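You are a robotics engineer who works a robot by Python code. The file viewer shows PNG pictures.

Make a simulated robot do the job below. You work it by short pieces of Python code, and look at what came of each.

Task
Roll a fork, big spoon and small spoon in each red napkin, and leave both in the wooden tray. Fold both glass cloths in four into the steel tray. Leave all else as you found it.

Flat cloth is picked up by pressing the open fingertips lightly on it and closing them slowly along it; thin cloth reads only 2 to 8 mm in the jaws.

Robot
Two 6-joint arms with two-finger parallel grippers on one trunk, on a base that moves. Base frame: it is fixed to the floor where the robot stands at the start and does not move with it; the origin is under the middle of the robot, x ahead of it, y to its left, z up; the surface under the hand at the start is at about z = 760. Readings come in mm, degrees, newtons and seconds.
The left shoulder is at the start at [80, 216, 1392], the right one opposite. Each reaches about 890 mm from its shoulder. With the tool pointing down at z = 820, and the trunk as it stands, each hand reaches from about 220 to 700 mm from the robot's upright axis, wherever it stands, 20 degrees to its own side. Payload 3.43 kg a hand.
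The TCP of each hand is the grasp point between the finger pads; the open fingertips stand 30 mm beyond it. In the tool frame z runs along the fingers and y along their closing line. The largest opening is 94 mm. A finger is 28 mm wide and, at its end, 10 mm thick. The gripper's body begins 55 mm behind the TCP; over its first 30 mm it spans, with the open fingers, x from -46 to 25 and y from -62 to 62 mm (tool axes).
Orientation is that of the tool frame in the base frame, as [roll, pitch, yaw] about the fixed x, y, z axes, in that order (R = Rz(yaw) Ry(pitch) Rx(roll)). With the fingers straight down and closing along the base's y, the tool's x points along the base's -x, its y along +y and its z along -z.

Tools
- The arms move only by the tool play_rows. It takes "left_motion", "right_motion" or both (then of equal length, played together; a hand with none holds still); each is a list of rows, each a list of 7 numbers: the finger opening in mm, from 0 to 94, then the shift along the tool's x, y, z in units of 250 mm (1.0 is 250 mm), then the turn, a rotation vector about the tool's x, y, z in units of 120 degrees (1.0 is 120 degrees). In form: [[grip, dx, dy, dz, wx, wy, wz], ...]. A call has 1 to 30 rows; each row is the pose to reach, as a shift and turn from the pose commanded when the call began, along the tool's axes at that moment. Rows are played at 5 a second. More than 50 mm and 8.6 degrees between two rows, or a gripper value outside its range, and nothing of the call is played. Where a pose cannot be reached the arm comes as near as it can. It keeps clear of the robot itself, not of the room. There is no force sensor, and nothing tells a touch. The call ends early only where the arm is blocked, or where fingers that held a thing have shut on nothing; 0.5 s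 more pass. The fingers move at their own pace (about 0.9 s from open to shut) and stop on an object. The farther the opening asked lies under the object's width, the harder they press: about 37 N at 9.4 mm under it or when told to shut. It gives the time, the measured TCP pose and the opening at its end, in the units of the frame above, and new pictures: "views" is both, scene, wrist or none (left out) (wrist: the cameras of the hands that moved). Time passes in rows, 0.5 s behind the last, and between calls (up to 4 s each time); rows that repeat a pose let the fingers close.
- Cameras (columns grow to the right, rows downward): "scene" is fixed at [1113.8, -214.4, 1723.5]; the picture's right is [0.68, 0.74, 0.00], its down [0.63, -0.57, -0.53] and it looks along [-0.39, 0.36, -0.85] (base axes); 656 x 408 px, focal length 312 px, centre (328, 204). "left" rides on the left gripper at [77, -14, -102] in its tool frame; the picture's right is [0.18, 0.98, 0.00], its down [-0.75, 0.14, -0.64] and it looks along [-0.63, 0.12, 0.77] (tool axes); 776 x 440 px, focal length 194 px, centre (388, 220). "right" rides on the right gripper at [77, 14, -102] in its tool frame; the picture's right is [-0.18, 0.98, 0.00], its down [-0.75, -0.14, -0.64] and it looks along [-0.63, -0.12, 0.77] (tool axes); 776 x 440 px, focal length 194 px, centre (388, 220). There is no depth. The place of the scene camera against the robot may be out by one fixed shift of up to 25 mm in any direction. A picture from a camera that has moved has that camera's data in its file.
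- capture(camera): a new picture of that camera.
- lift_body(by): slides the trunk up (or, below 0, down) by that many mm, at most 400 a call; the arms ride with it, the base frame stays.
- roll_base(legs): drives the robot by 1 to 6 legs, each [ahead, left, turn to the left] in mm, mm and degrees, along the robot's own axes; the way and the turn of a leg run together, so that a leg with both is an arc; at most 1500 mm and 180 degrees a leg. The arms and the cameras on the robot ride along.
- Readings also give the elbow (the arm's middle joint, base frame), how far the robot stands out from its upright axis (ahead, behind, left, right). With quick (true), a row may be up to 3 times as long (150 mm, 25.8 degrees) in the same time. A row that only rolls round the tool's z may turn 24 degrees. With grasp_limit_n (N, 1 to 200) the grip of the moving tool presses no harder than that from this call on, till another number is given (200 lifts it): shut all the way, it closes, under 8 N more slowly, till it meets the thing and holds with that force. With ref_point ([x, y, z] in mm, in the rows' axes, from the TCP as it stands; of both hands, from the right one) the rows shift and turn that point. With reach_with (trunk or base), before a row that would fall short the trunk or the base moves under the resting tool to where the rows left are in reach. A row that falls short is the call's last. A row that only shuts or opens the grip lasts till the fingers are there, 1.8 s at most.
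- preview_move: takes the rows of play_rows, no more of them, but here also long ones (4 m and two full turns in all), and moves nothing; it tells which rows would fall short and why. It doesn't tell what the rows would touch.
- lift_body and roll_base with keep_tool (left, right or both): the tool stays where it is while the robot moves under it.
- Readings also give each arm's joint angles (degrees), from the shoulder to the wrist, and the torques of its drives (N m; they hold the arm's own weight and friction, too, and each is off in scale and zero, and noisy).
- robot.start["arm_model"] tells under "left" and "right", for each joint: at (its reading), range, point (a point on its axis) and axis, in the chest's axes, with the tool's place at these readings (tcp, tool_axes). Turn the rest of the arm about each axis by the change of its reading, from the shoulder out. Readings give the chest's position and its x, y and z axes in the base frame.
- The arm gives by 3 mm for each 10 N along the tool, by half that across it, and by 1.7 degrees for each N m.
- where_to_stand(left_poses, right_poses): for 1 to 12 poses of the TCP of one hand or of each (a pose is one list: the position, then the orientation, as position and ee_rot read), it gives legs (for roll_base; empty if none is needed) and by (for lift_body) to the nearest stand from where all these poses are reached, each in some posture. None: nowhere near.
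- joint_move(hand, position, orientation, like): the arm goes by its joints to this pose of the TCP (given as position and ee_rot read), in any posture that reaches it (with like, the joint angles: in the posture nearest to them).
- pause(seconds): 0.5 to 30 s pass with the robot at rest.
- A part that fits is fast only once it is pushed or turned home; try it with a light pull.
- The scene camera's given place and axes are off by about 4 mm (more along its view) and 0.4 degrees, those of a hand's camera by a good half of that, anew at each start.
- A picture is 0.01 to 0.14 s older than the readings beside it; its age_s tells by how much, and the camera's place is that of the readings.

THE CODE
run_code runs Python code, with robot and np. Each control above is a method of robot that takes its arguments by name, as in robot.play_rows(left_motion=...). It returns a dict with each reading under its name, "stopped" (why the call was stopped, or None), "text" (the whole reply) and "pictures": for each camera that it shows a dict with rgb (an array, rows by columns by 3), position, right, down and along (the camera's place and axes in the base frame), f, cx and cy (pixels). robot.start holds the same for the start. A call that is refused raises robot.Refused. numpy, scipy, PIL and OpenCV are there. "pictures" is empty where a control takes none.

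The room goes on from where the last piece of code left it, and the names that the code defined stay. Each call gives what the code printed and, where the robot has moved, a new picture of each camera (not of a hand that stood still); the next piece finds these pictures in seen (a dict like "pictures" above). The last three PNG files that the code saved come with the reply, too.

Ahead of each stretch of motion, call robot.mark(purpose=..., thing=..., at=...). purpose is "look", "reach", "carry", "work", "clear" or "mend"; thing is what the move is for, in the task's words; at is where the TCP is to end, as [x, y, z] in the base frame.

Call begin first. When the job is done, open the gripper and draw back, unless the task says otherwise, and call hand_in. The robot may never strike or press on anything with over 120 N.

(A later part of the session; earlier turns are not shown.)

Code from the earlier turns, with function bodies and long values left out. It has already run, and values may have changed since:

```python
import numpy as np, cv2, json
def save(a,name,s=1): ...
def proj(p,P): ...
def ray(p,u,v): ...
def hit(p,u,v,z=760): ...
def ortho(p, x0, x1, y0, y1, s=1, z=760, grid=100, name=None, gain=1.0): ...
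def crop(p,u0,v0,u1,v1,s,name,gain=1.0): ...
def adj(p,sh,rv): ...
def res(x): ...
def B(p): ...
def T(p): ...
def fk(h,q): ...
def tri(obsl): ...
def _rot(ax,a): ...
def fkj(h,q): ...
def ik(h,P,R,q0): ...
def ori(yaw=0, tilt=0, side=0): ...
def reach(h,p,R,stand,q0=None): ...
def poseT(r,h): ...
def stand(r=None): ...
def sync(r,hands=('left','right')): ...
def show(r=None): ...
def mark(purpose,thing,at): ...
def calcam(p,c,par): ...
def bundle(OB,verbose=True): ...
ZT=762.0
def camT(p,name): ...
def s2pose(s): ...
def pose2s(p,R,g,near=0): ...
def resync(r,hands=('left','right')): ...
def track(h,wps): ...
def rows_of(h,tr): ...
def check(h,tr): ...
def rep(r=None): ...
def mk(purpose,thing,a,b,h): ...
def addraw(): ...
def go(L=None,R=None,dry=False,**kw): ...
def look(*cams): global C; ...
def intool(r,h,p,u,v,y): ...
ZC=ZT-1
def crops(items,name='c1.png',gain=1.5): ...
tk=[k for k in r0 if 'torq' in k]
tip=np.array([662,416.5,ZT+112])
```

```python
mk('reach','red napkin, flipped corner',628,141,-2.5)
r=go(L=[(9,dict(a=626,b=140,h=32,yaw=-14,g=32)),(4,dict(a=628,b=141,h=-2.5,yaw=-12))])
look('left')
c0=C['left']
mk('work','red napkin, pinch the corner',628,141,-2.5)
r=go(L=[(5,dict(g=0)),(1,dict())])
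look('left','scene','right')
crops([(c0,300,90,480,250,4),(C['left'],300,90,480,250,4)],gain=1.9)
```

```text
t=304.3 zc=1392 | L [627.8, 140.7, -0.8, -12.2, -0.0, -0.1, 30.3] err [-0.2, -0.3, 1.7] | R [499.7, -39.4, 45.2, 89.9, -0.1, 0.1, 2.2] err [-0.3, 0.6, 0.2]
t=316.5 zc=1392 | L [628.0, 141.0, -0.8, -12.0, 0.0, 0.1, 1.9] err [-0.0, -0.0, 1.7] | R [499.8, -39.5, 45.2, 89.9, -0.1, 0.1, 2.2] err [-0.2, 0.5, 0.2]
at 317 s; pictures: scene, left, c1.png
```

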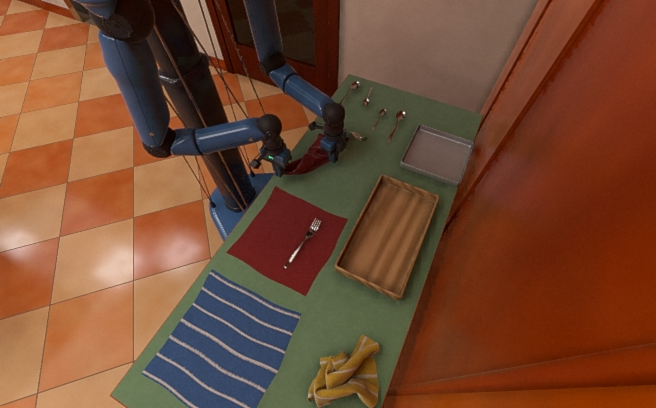

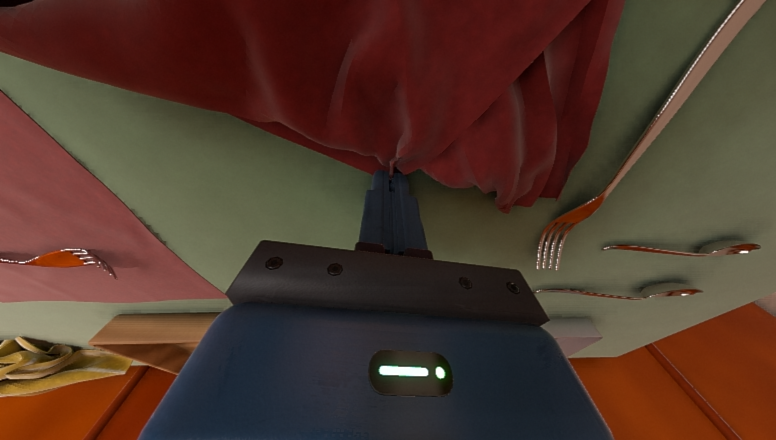

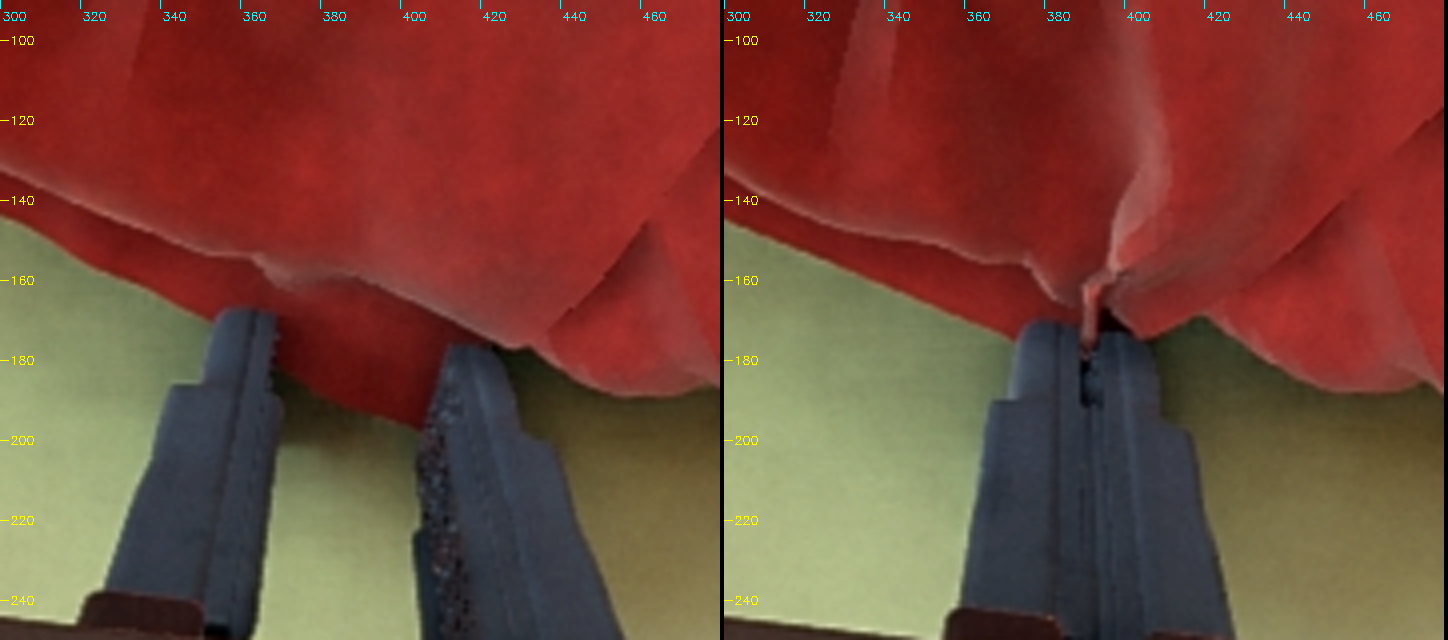

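```python
Lp=[(5,dict(a=615,b=175,h=90,tilt=8)),(6,dict(a=640,b=228,h=230,tilt=28)),(6,dict(a=690,b=243,h=335,tilt=45))]
Rp=[(5,dict(a=545,b=-35,h=105,tilt=12)),(6,dict(a=630,b=-18,h=230,tilt=30)),(6,dict(a=690,b=-12,h=335,tilt=45))]
_=go(L=Lp,R=Rp,dry=True)
mk('mend','red napkin, hang it to unfold',690,243,335)
r=go(L=Lp,R=Rp)
for k in tk: print(k,np.round(r[k],2))
look('left','scene','right')
crops([(C['scene'],280,60,440,200,7)],gain=1.6)
```

```text
left rows 17 step [26.5  3.7] margin ((np.float64(-4.1), 16, array([ -2.,  -7.,   0., 151.,  -2., -99., -11.])), 266)
right rows 17 step [26.5  3.1] margin ((np.float64(6.0), 16, array([ -39.,    2.,    0.,  141.,  -27., -103.,  -68.])), 266)
left rows 17 step [26.5  3.7] margin ((np.float64(-4.1), 16, array([ -2.,  -7.,   0., 151.,  -2., -99., -11.])), 266)
Traceback (most recent call last):
  File "code92", line 5, in <module>
    r=go(L=Lp,R=Rp)
  File "code17", line 17, in go
    return _go(W.get('left'),W.get('right'),dry=dry,**kw)
  File "code12", line 65, in go
    if not ok: raise RuntimeError('plan rejected, rows=%d'%n)
               ^^^^^^^^^^^^^^^^^^^^^^^^^^^^^^^^^^^^^^^^^^^^^^
RuntimeError: plan rejected, rows=17
at 317 s; pictures: none, as the robot has not moved
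```

```python
st=stand()
for a in (650,700,750,800):
  for t in (20,30,40,50,60):
    o=[]
    for h,b,y in (('left',243,-12),('left',243,-90),('right',-12,90)):
        q,e,m,_=reach(h,*s2pose([a,b,335,y,t,0,0]),(st[0],st[1],0,st[3])); o.append((round(e),round(m)))
    print(a,t,o)
```

```text
650 20 [(0, -22), (0, -22), (0, -20)]
650 30 [(0, -9), (0, -9), (0, -10)]
650 40 [(0, -9), (0, -9), (0, 1)]
650 50 [(0, -10), (0, -10), (0, 1)]
650 60 [(0, -8), (0, -8), (0, 2)]
700 20 [(0, -18), (0, -18), (0, -16)]
700 30 [(0, -7), (0, -7), (0, -6)]
700 40 [(0, -1), (0, -1), (0, 5)]
700 50 [(0, -3), (0, -3), (0, 6)]
700 60 [(0, -2), (0, -2), (0, 7)]
750 20 [(0, -14), (0, -14), (0, -12)]
750 30 [(0, -4), (0, -4), (0, -3)]
750 40 [(0, 8), (0, 8), (0, 9)]
750 50 [(0, 5), (0, 5), (0, 13)]
750 60 [(0, 5), (0, 5), (0, 13)]
800 20 [(0, -9), (0, -9), (0, -7)]
800 30 [(0, 0), (0, 0), (0, 2)]
800 40 [(0, 12), (0, 12), (0, 12)]
800 50 [(0, 13), (0, 14), (0, 21)]
800 60 [(0, 13), (0, 13), (0, 20)]
at 317 s; pictures: none, as the robot has not moved
```

```python
Lp=[(5,dict(a=620,b=175,h=90,tilt=8)),(6,dict(a=690,b=228,h=230,tilt=30)),(6,dict(a=775,b=243,h=335,tilt=45))]
Rp=[(5,dict(a=555,b=-35,h=105,tilt=12)),(6,dict(a=680,b=-18,h=230,tilt=30)),(6,dict(a=775,b=-12,h=335,tilt=45))]
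mk('mend','red napkin, hang it to unfold',775,243,335)
r=go(L=Lp,R=Rp)
for k in tk: print(k,np.round(r[k],2))
look('left','scene','right')
crops([(C['scene'],300,60,460,200,7)],gain=1.6)
```

```text
t=320.4 zc=1392 | L [775.0, 240.1, 336.0, -12.9, 44.8, -1.6, 1.9] err [0.0, -2.9, 1.0] | R [775.2, -8.2, 335.8, 91.0, 45.1, 1.2, 2.2] err [0.2, 3.8, 0.8]
left_joint torques [ 6.38 10.52  0.44  7.63 -2.86  0.61  0.16]
right_joint torques [ 4.59 11.33 -0.95  6.62 -3.24 -0.04 -0.04]
at 321 s; pictures: scene, right, left, c1.png
```

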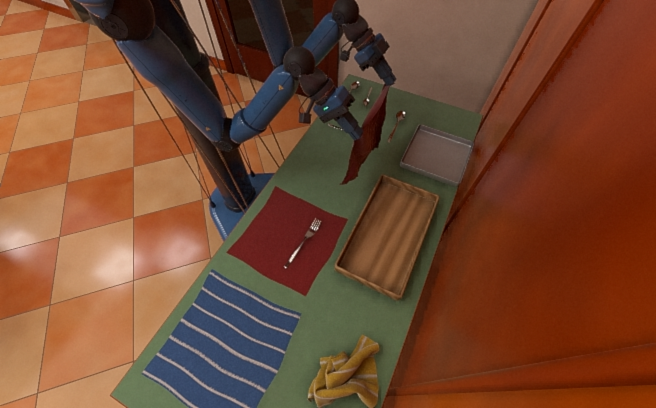

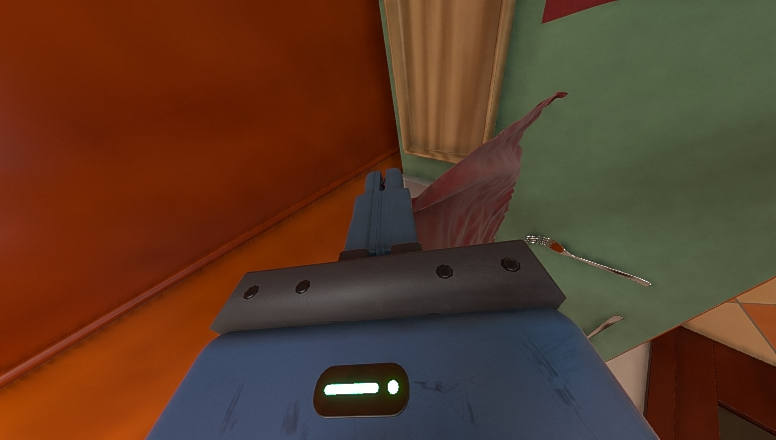

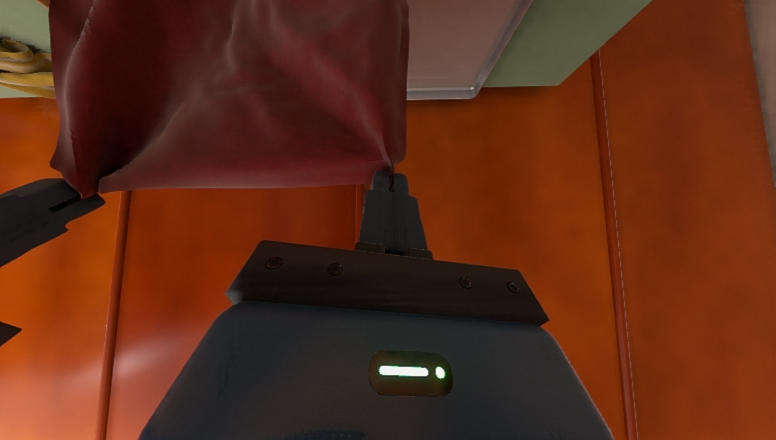

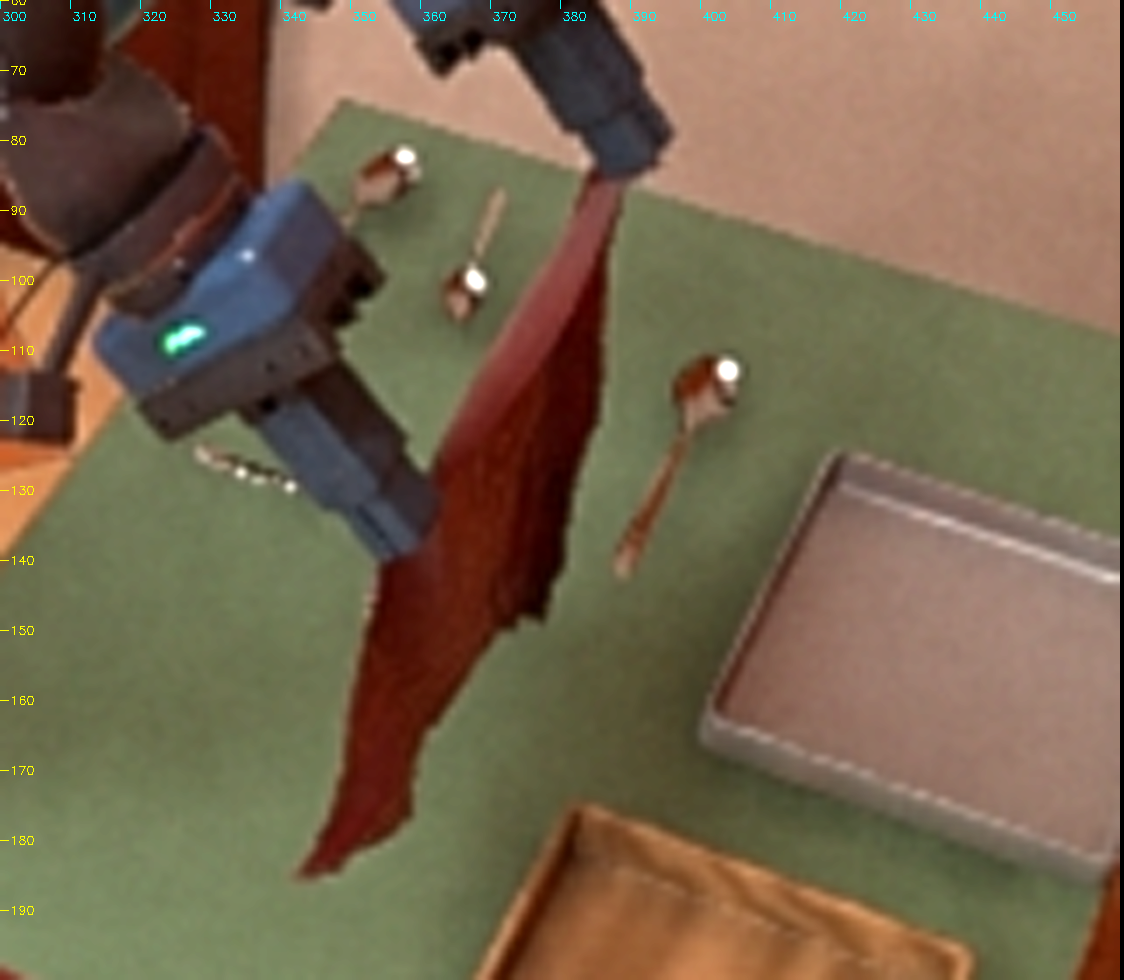

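```python
print(tri([(C['scene'],342.5,185.5),(C['right'],567,95)]))
crops([(C['right'],400,70,600,260,5)],gain=1.8)
```

```text
(array([727.83,  -4.23, 834.96]), [array([-1.3,  0.6]), array([-4.9,  3.5])])
at 321 s; pictures: c1.png
```

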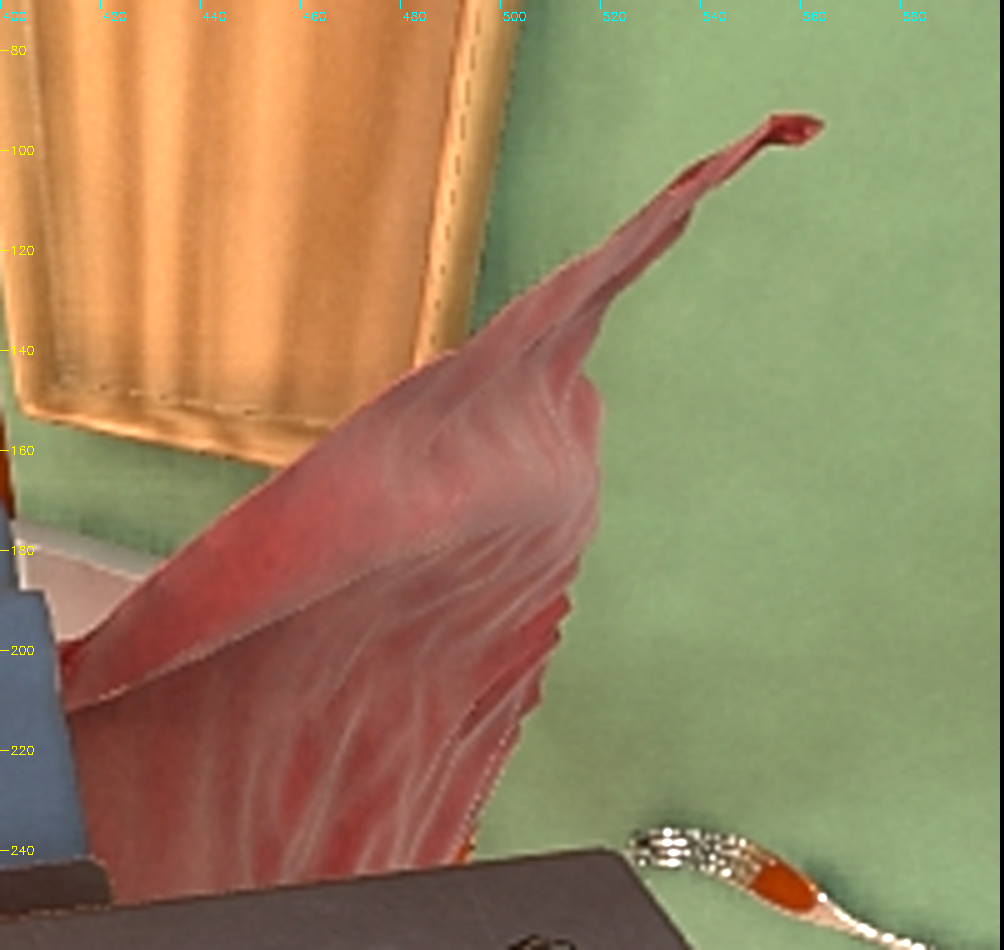

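```python
path=[(4,795,272,40),(4,735,228,36),(5,640,135,26),(4,565,52,20),(4,520,9,18)]
Lp=[(n,dict(a=a,b=238,h=h,tilt=t)) for n,a,h,t in path]
Rp=[(n,dict(a=a,b=-5,h=h,tilt=t)) for n,a,h,t in path]
_=go(L=Lp,R=Rp,dry=True)
mk('mend','red napkin, lay it flat',520,238,9)
r=go(L=Lp,R=Rp)
look('left','scene','right')
im=ortho(C['scene'],440,860,-120,380,2,z=ZC+3,grid=50,gain=1.7,name='o1.png')
```

```text
left rows 21 step [29.7  2.2] margin ((np.float64(11.7), 0, array([ -1.,   5.,   0., 135.,  -1., -96., -11.])), 266)
right rows 21 step [29.7  2.2] margin ((np.float64(17.9), 0, array([-30.,  11.,   0., 127., -20., -97., -71.])), 266)
t=325.6 zc=1392 | L [520.5, 237.4, 10.0, -11.9, 18.0, -0.3, 1.9] err [0.5, -0.6, 1.0] | R [521.1, -2.9, 10.2, 89.9, 18.4, 0.2, 2.2] err [1.1, 2.1, 1.2]
at 326 s; pictures: scene, right, left, o1.png
```

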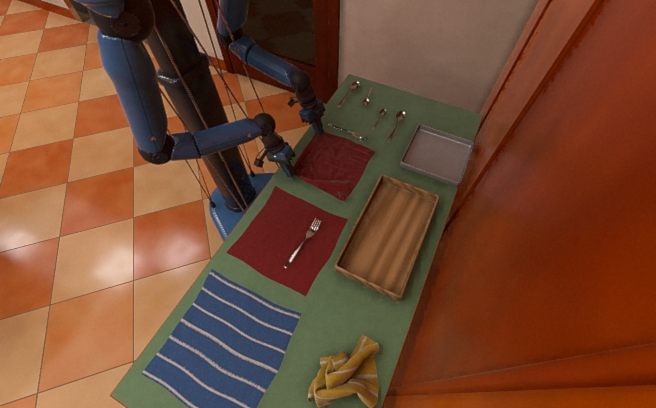

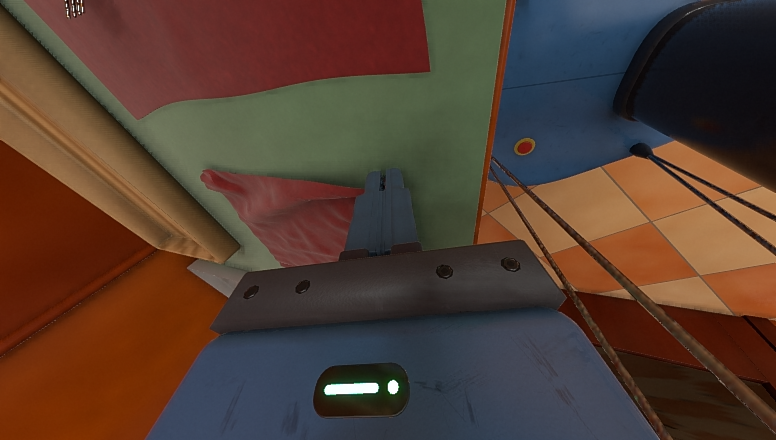

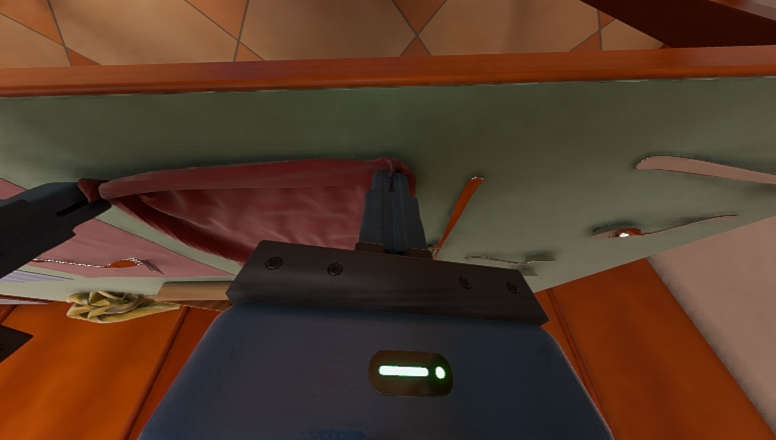

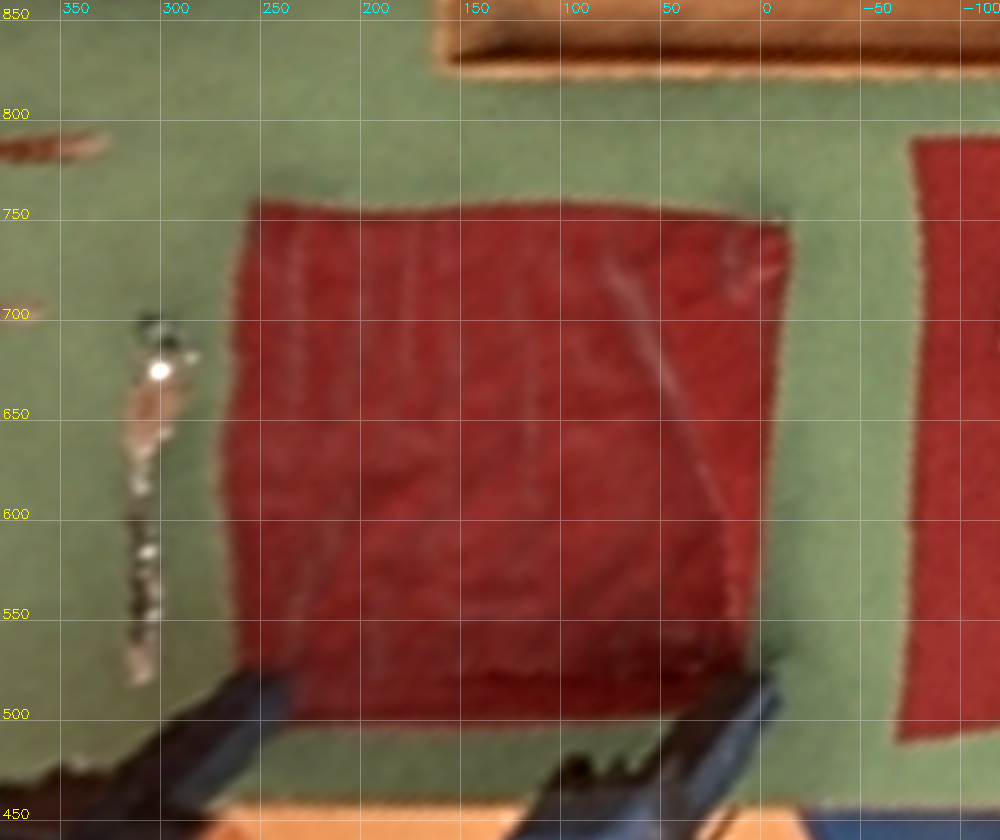

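```python
crops([(C['right'],190,150,400,280,7)],gain=1.8)
crops([(C['left'],60,140,430,280,4)],name='c2.png',gain=2.2)
im=ortho(C['right'],480,800,-60,260,3,z=ZC+3,grid=50,gain=1.7,name='o2.png')
```

```text
at 326 s; pictures: c1.png, c2.png, o2.png
```

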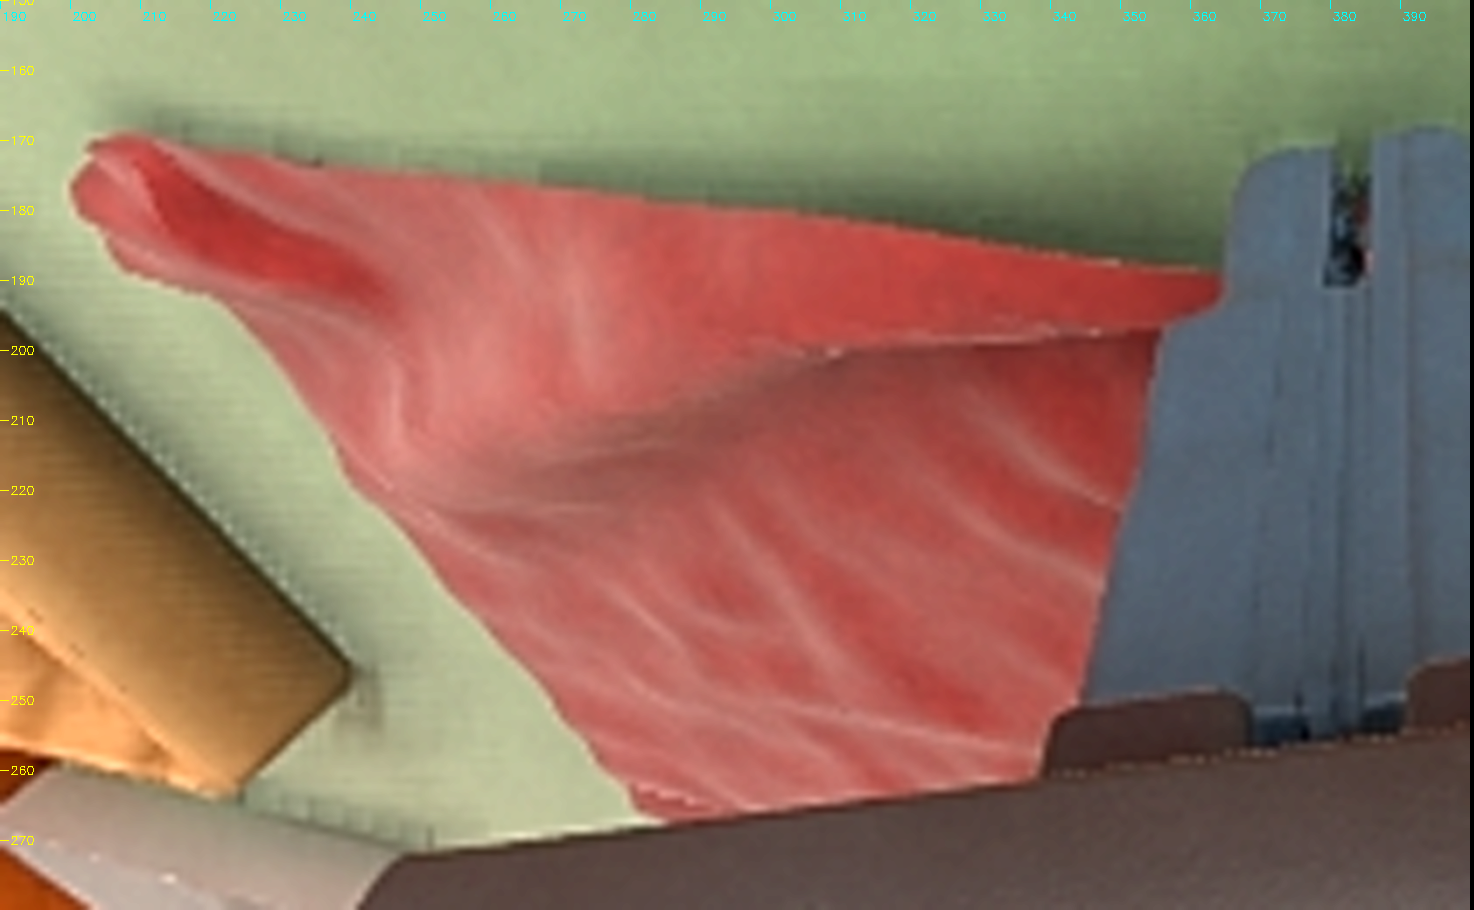

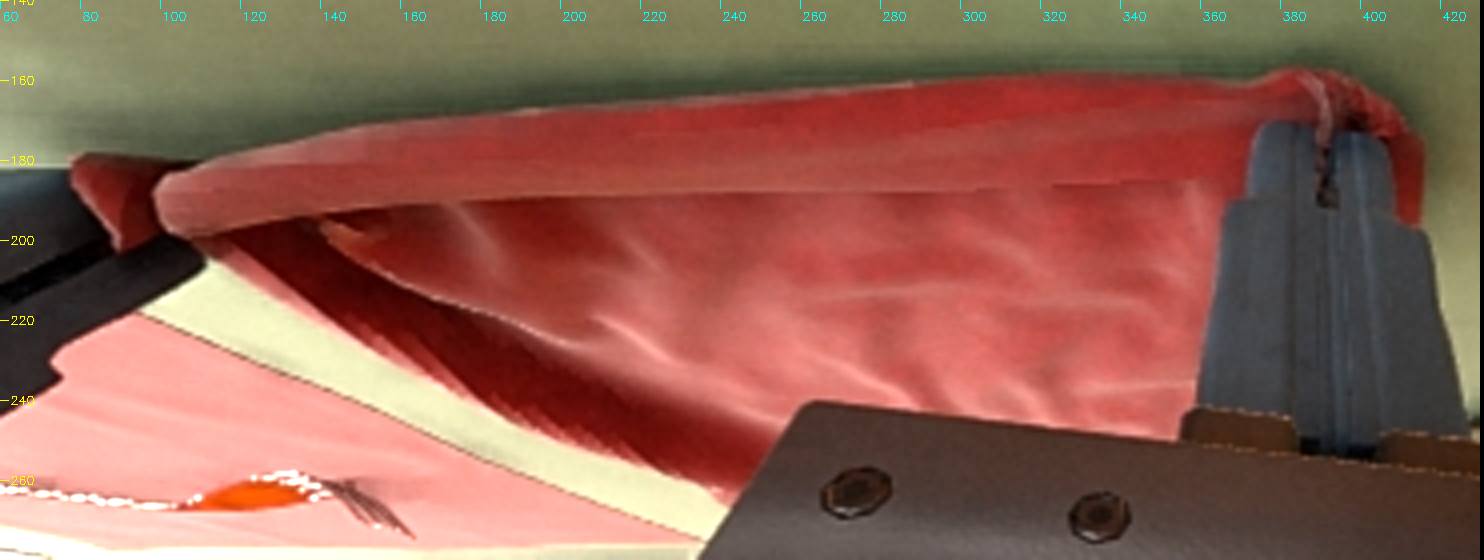

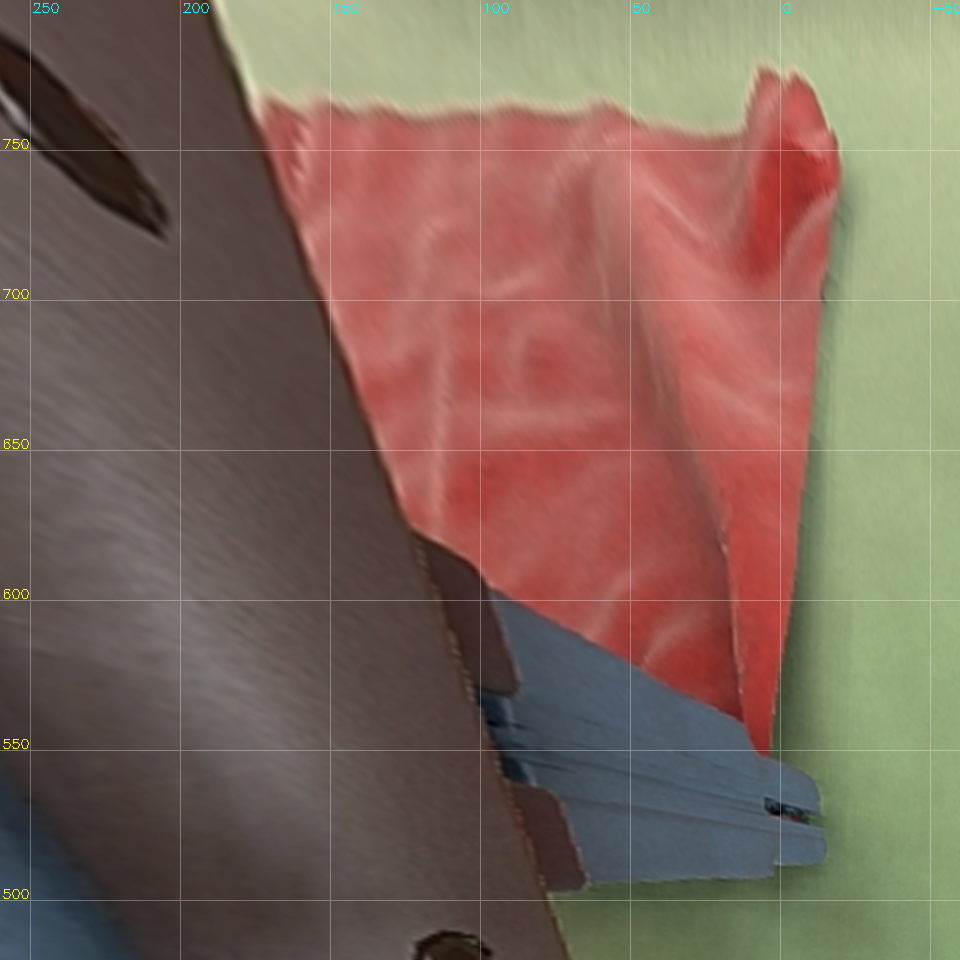

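```python
mk('clear','red napkin',620,225,100)
r=go(L=[(3,dict(g=22,h=11)),(3,dict(a=524,h=45)),(7,dict(a=620,b=190,h=115,yaw=-90,tilt=5))],
     R=[(3,dict(g=22,h=11,b=-7)),(3,dict(a=522,b=-10,h=45)),(7,dict(a=620,b=0,h=115,tilt=5))])
look('left','scene','right')
a=ortho(C['left'],460,820,110,340,2.5,z=ZC+2,grid=50,gain=1.9); b=ortho(C['right'],460,820,-90,140,2.5,z=ZC+2,grid=50,gain=1.7)
save(np.hstack([a,b]),'o2.png')
im=ortho(C['scene'],440,860,-120,380,2,z=ZC+3,grid=50,gain=1.7,name='o1.png')
```

```text
t=331.3 zc=1392 | L [619.5, 189.9, 115.5, -90.1, 5.1, -0.1, 22.6] err [-0.5, -0.1, 0.5] | R [620.3, -0.3, 114.6, 89.9, 5.0, 0.4, 21.5] err [0.3, -0.3, -0.4]
at 331 s; pictures: scene, right, left, o2.png, o1.png
```

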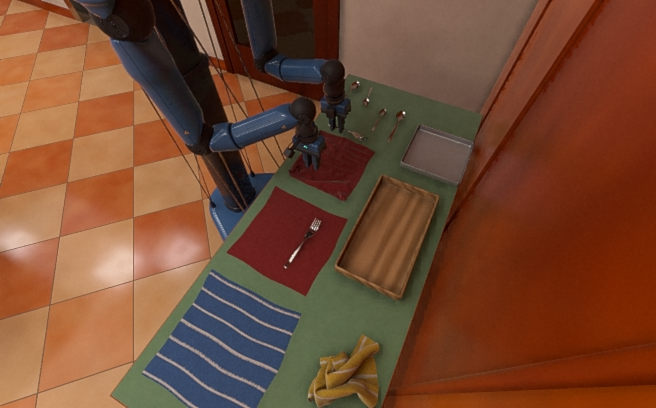

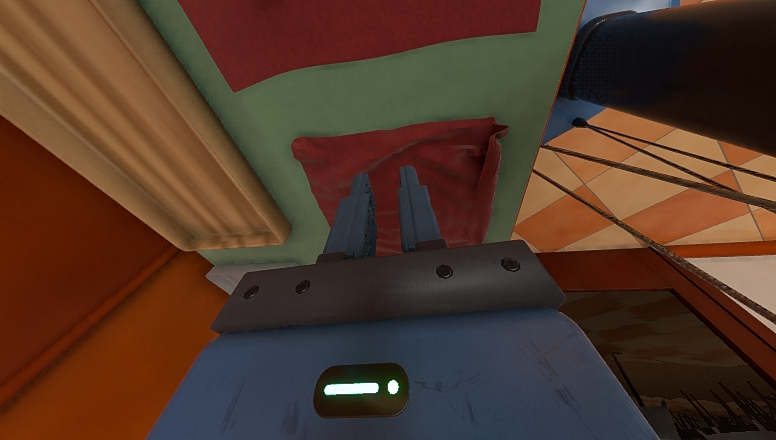

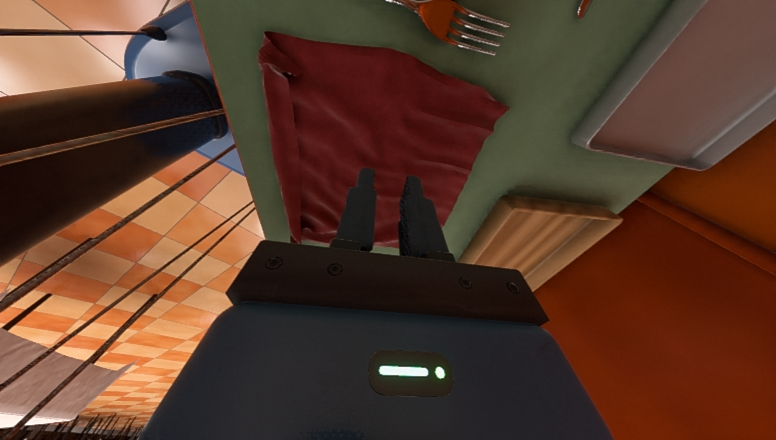

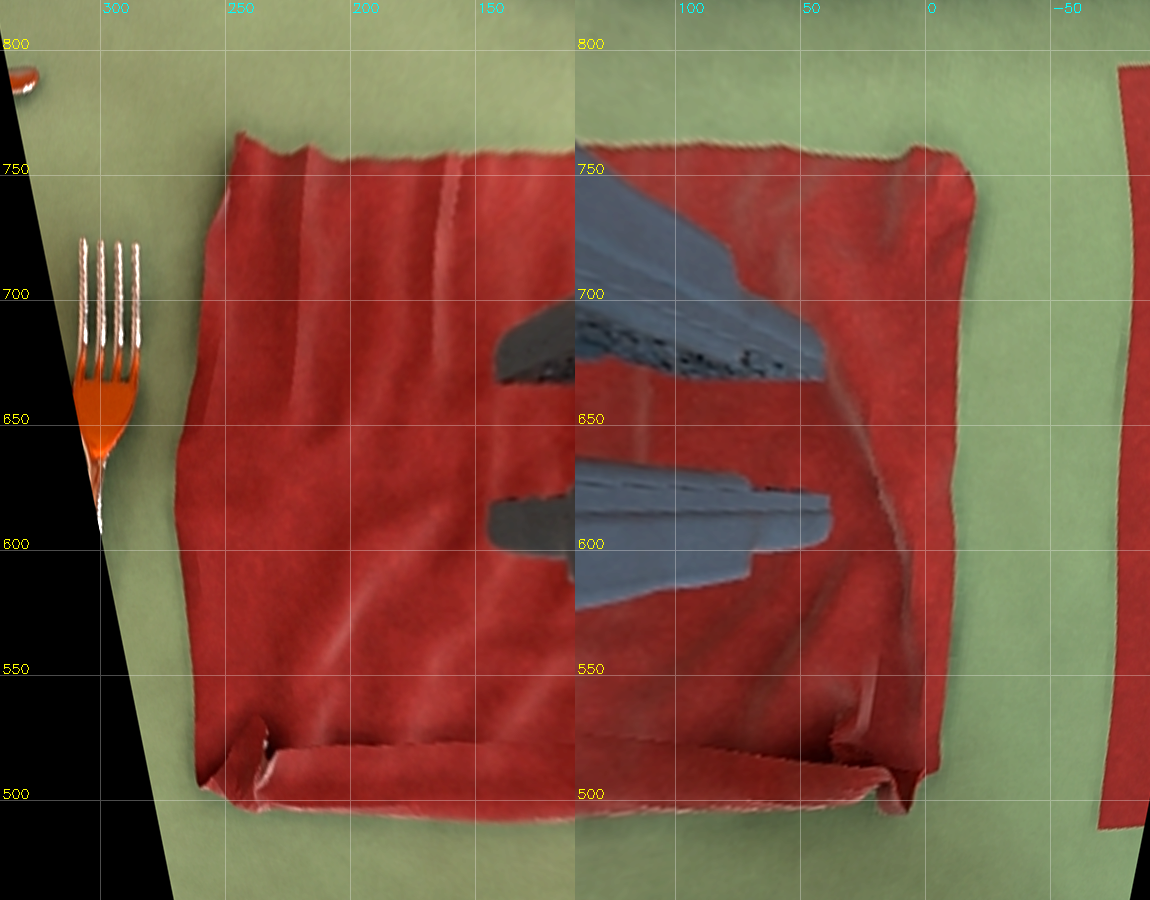

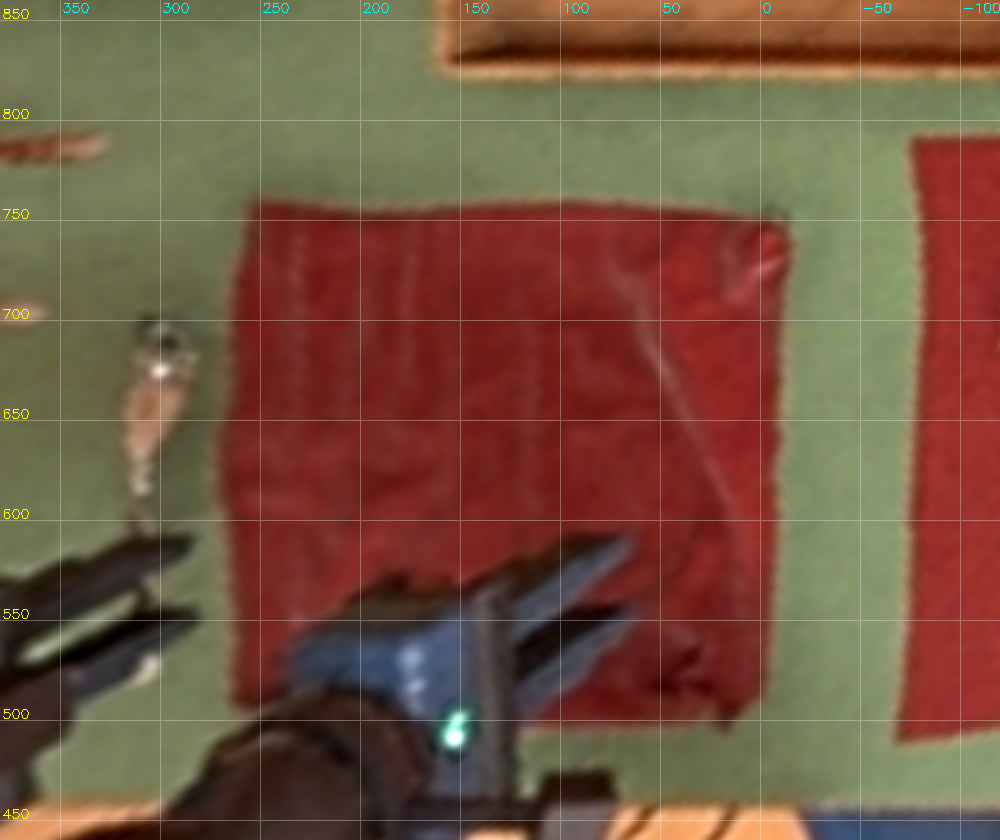

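```python
mk('mend','red napkin, smooth it out',680,246,-2.5)
r=go(L=[(5,dict(a=678,b=234,h=25,tilt=0,g=56)),(3,dict(a=680,b=236,h=-2.5)),(5,dict(b=248)),(2,dict(h=14,b=249))],
     R=[(5,dict(a=678,b=12,h=25,tilt=0,side=0,g=56)),(3,dict(a=680,b=12,h=-2.5)),(5,dict(b=0)),(2,dict(h=14,b=-1))])
mk('reach','fork',608,301,60)
r=go(L=[(3,dict(a=670,b=255,h=55,yaw=-75,g=48)),(9,dict(a=622,b=298,h=75,yaw=-3,g=34))],
     R=[(3,dict(a=680,b=-12,h=55)),(9,dict(a=660,b=-110,h=110,g=30))])
look('left','scene','right')
a=ortho(C['left'],480,760,130,400,3,z=ZC+8,grid=50,gain=1.9,name='o2.png')
im=ortho(C['scene'],440,860,-120,380,2,z=ZC+3,grid=50,gain=1.7,name='o1.png')
```

```text
t=334.8 zc=1392 | L [679.2, 249.0, 14.0, -90.1, -0.0, -0.3, 56.2] err [-0.8, 0.0, 0.0] | R [679.4, -1.3, 14.0, 90.0, 0.0, -0.1, 56.2] err [-0.6, -0.3, 0.0]
t=338.0 zc=1392 | L [621.9, 298.2, 74.9, -3.0, 0.1, -0.2, 34.0] err [-0.1, 0.2, -0.1] | R [659.7, -109.7, 109.7, 90.0, -0.2, 0.2, 30.3] err [-0.3, 0.3, -0.3]
at 338 s; pictures: scene, right, left, o2.png, o1.png
```

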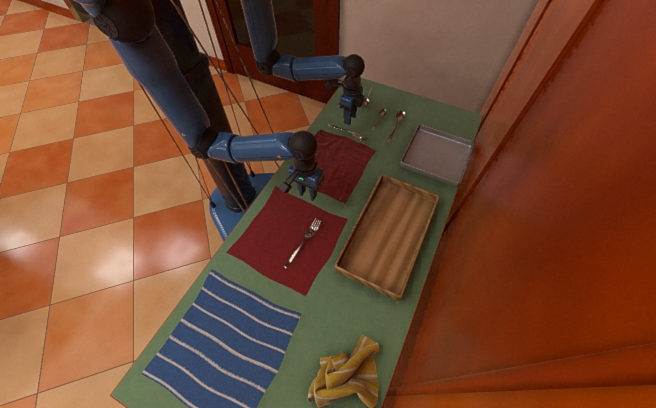

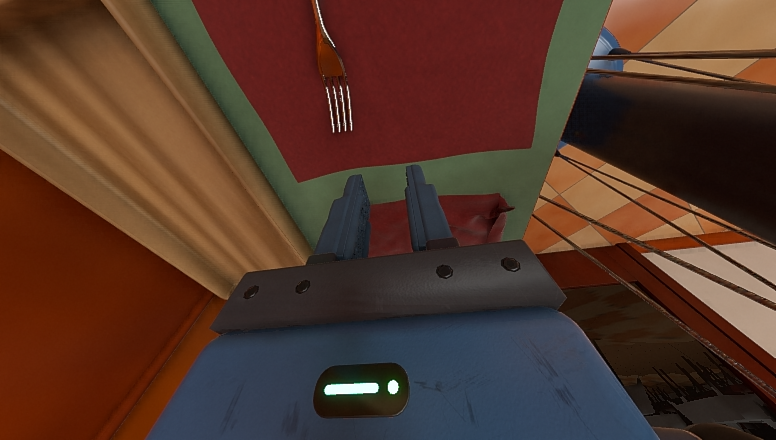

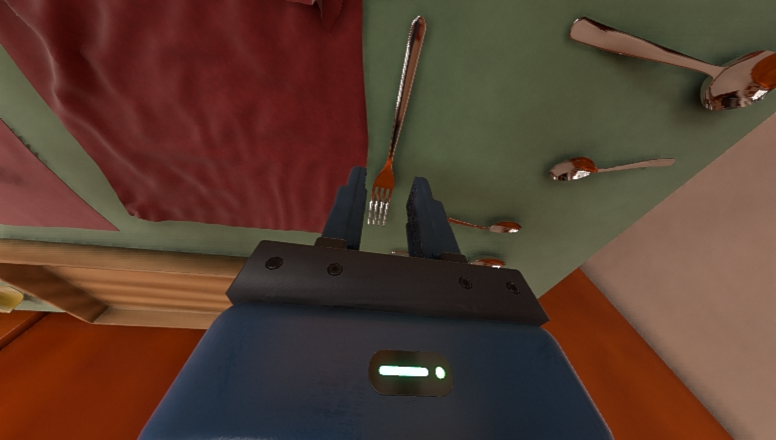

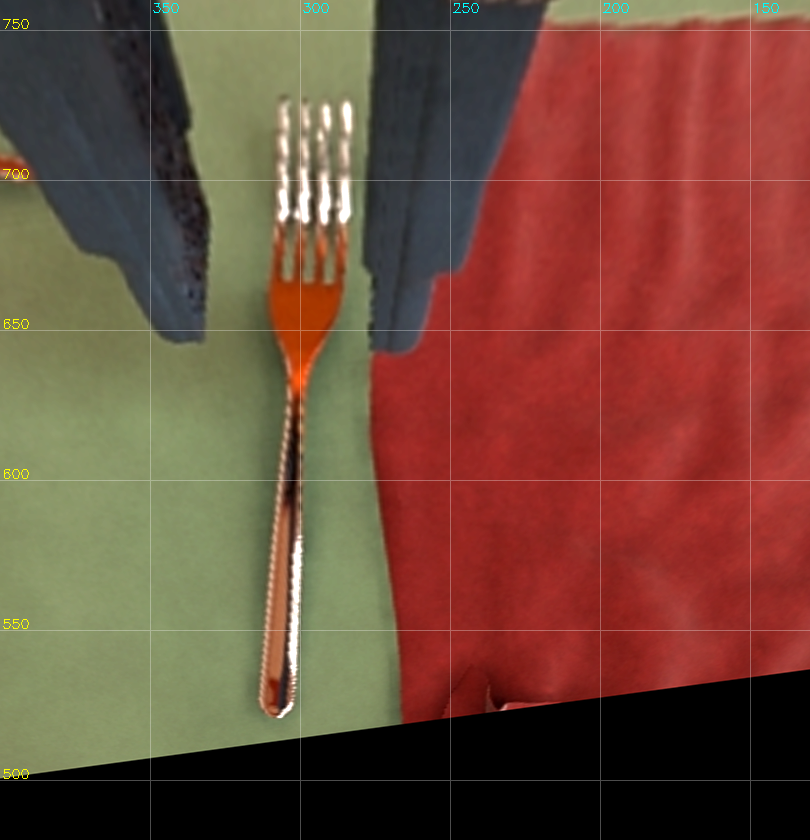

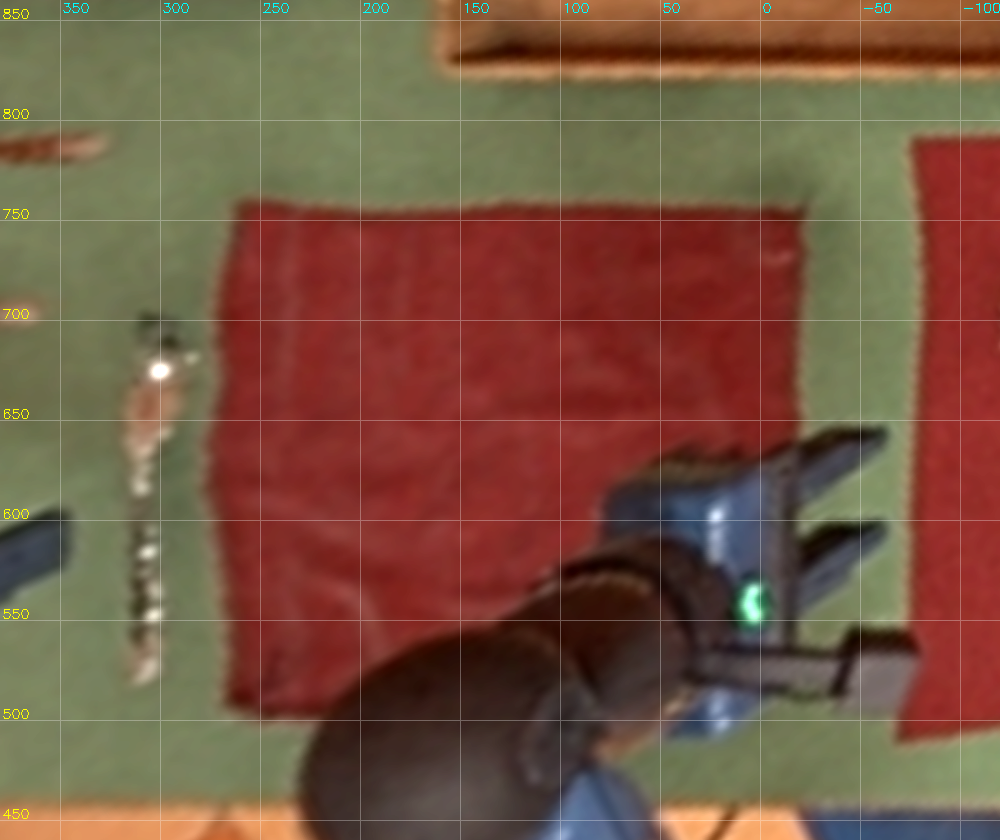

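```python
mk('reach','fork',609,302.5,3.5)
r=go(L=[(5,dict(a=609,b=302.5,h=3.5,yaw=-3.6,g=28))])
r=go(L=[(1,dict(g=0))],grasp_limit_n=25)
assert r['left_grip_width']>3
mk('carry','fork onto the red napkin',664,120,5.5)
r=go(L=[(3,dict(a=612,b=295,h=42,yaw=2)),(10,dict(a=658,b=140,h=55,yaw=82)),(3,dict(a=664,b=120,h=16,yaw=90)),(2,dict(h=5.5))])
mk('clear','fork',664,130,60)
r=go(L=[(1,dict(g=26))])
mk('reach','big spoon',783,428,70)
r=go(L=[(3,dict(h=50,b=128)),(9,dict(a=780,b=440,h=75,g=32))])
look('left','scene','right')
a=ortho(C['left'],620,860,280,560,3,z=ZC+10,grid=50,gain=1.9,name='o2.png')
im=ortho(C['scene'],440,860,-120,380,2,z=ZC+3,grid=50,gain=1.7,name='o1.png')
```

```text
t=339.6 zc=1392 | L [608.4, 302.8, 3.1, -3.6, -0.1, -0.2, 28.1] err [-0.6, 0.3, -0.4] | R [659.8, -109.6, 109.7, 90.0, -0.2, 0.2, 30.3] err [-0.2, 0.4, -0.3]
t=341.0 zc=1392 | L [608.7, 302.8, 3.6, -3.6, -0.1, -0.2, 7.0] err [-0.3, 0.3, 0.1] | R [659.8, -109.6, 109.7, 90.0, -0.2, 0.2, 30.3] err [-0.2, 0.4, -0.3]
t=345.3 zc=1392 | L [664.1, 120.0, 5.4, 89.9, 0.1, -0.2, 7.0] err [0.1, 0.0, -0.1] | R [659.9, -109.5, 109.7, 90.0, -0.2, 0.2, 30.3] err [-0.1, 0.5, -0.3]
t=346.1 zc=1392 | L [664.4, 119.9, 5.3, 89.9, 0.1, -0.3, 25.9] err [0.4, -0.1, -0.2] | R [659.8, -109.6, 109.7, 90.0, -0.2, 0.2, 30.3] err [-0.2, 0.4, -0.3]
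t=349.3 zc=1392 | L [779.6, 440.3, 74.8, 89.9, 0.1, -0.0, 31.8] err [-0.4, 0.3, -0.2] | R [659.8, -109.6, 109.7, 90.0, -0.2, 0.2, 30.3] err [-0.2, 0.4, -0.3]
at 349 s; pictures: scene, left, o2.png, o1.png
```

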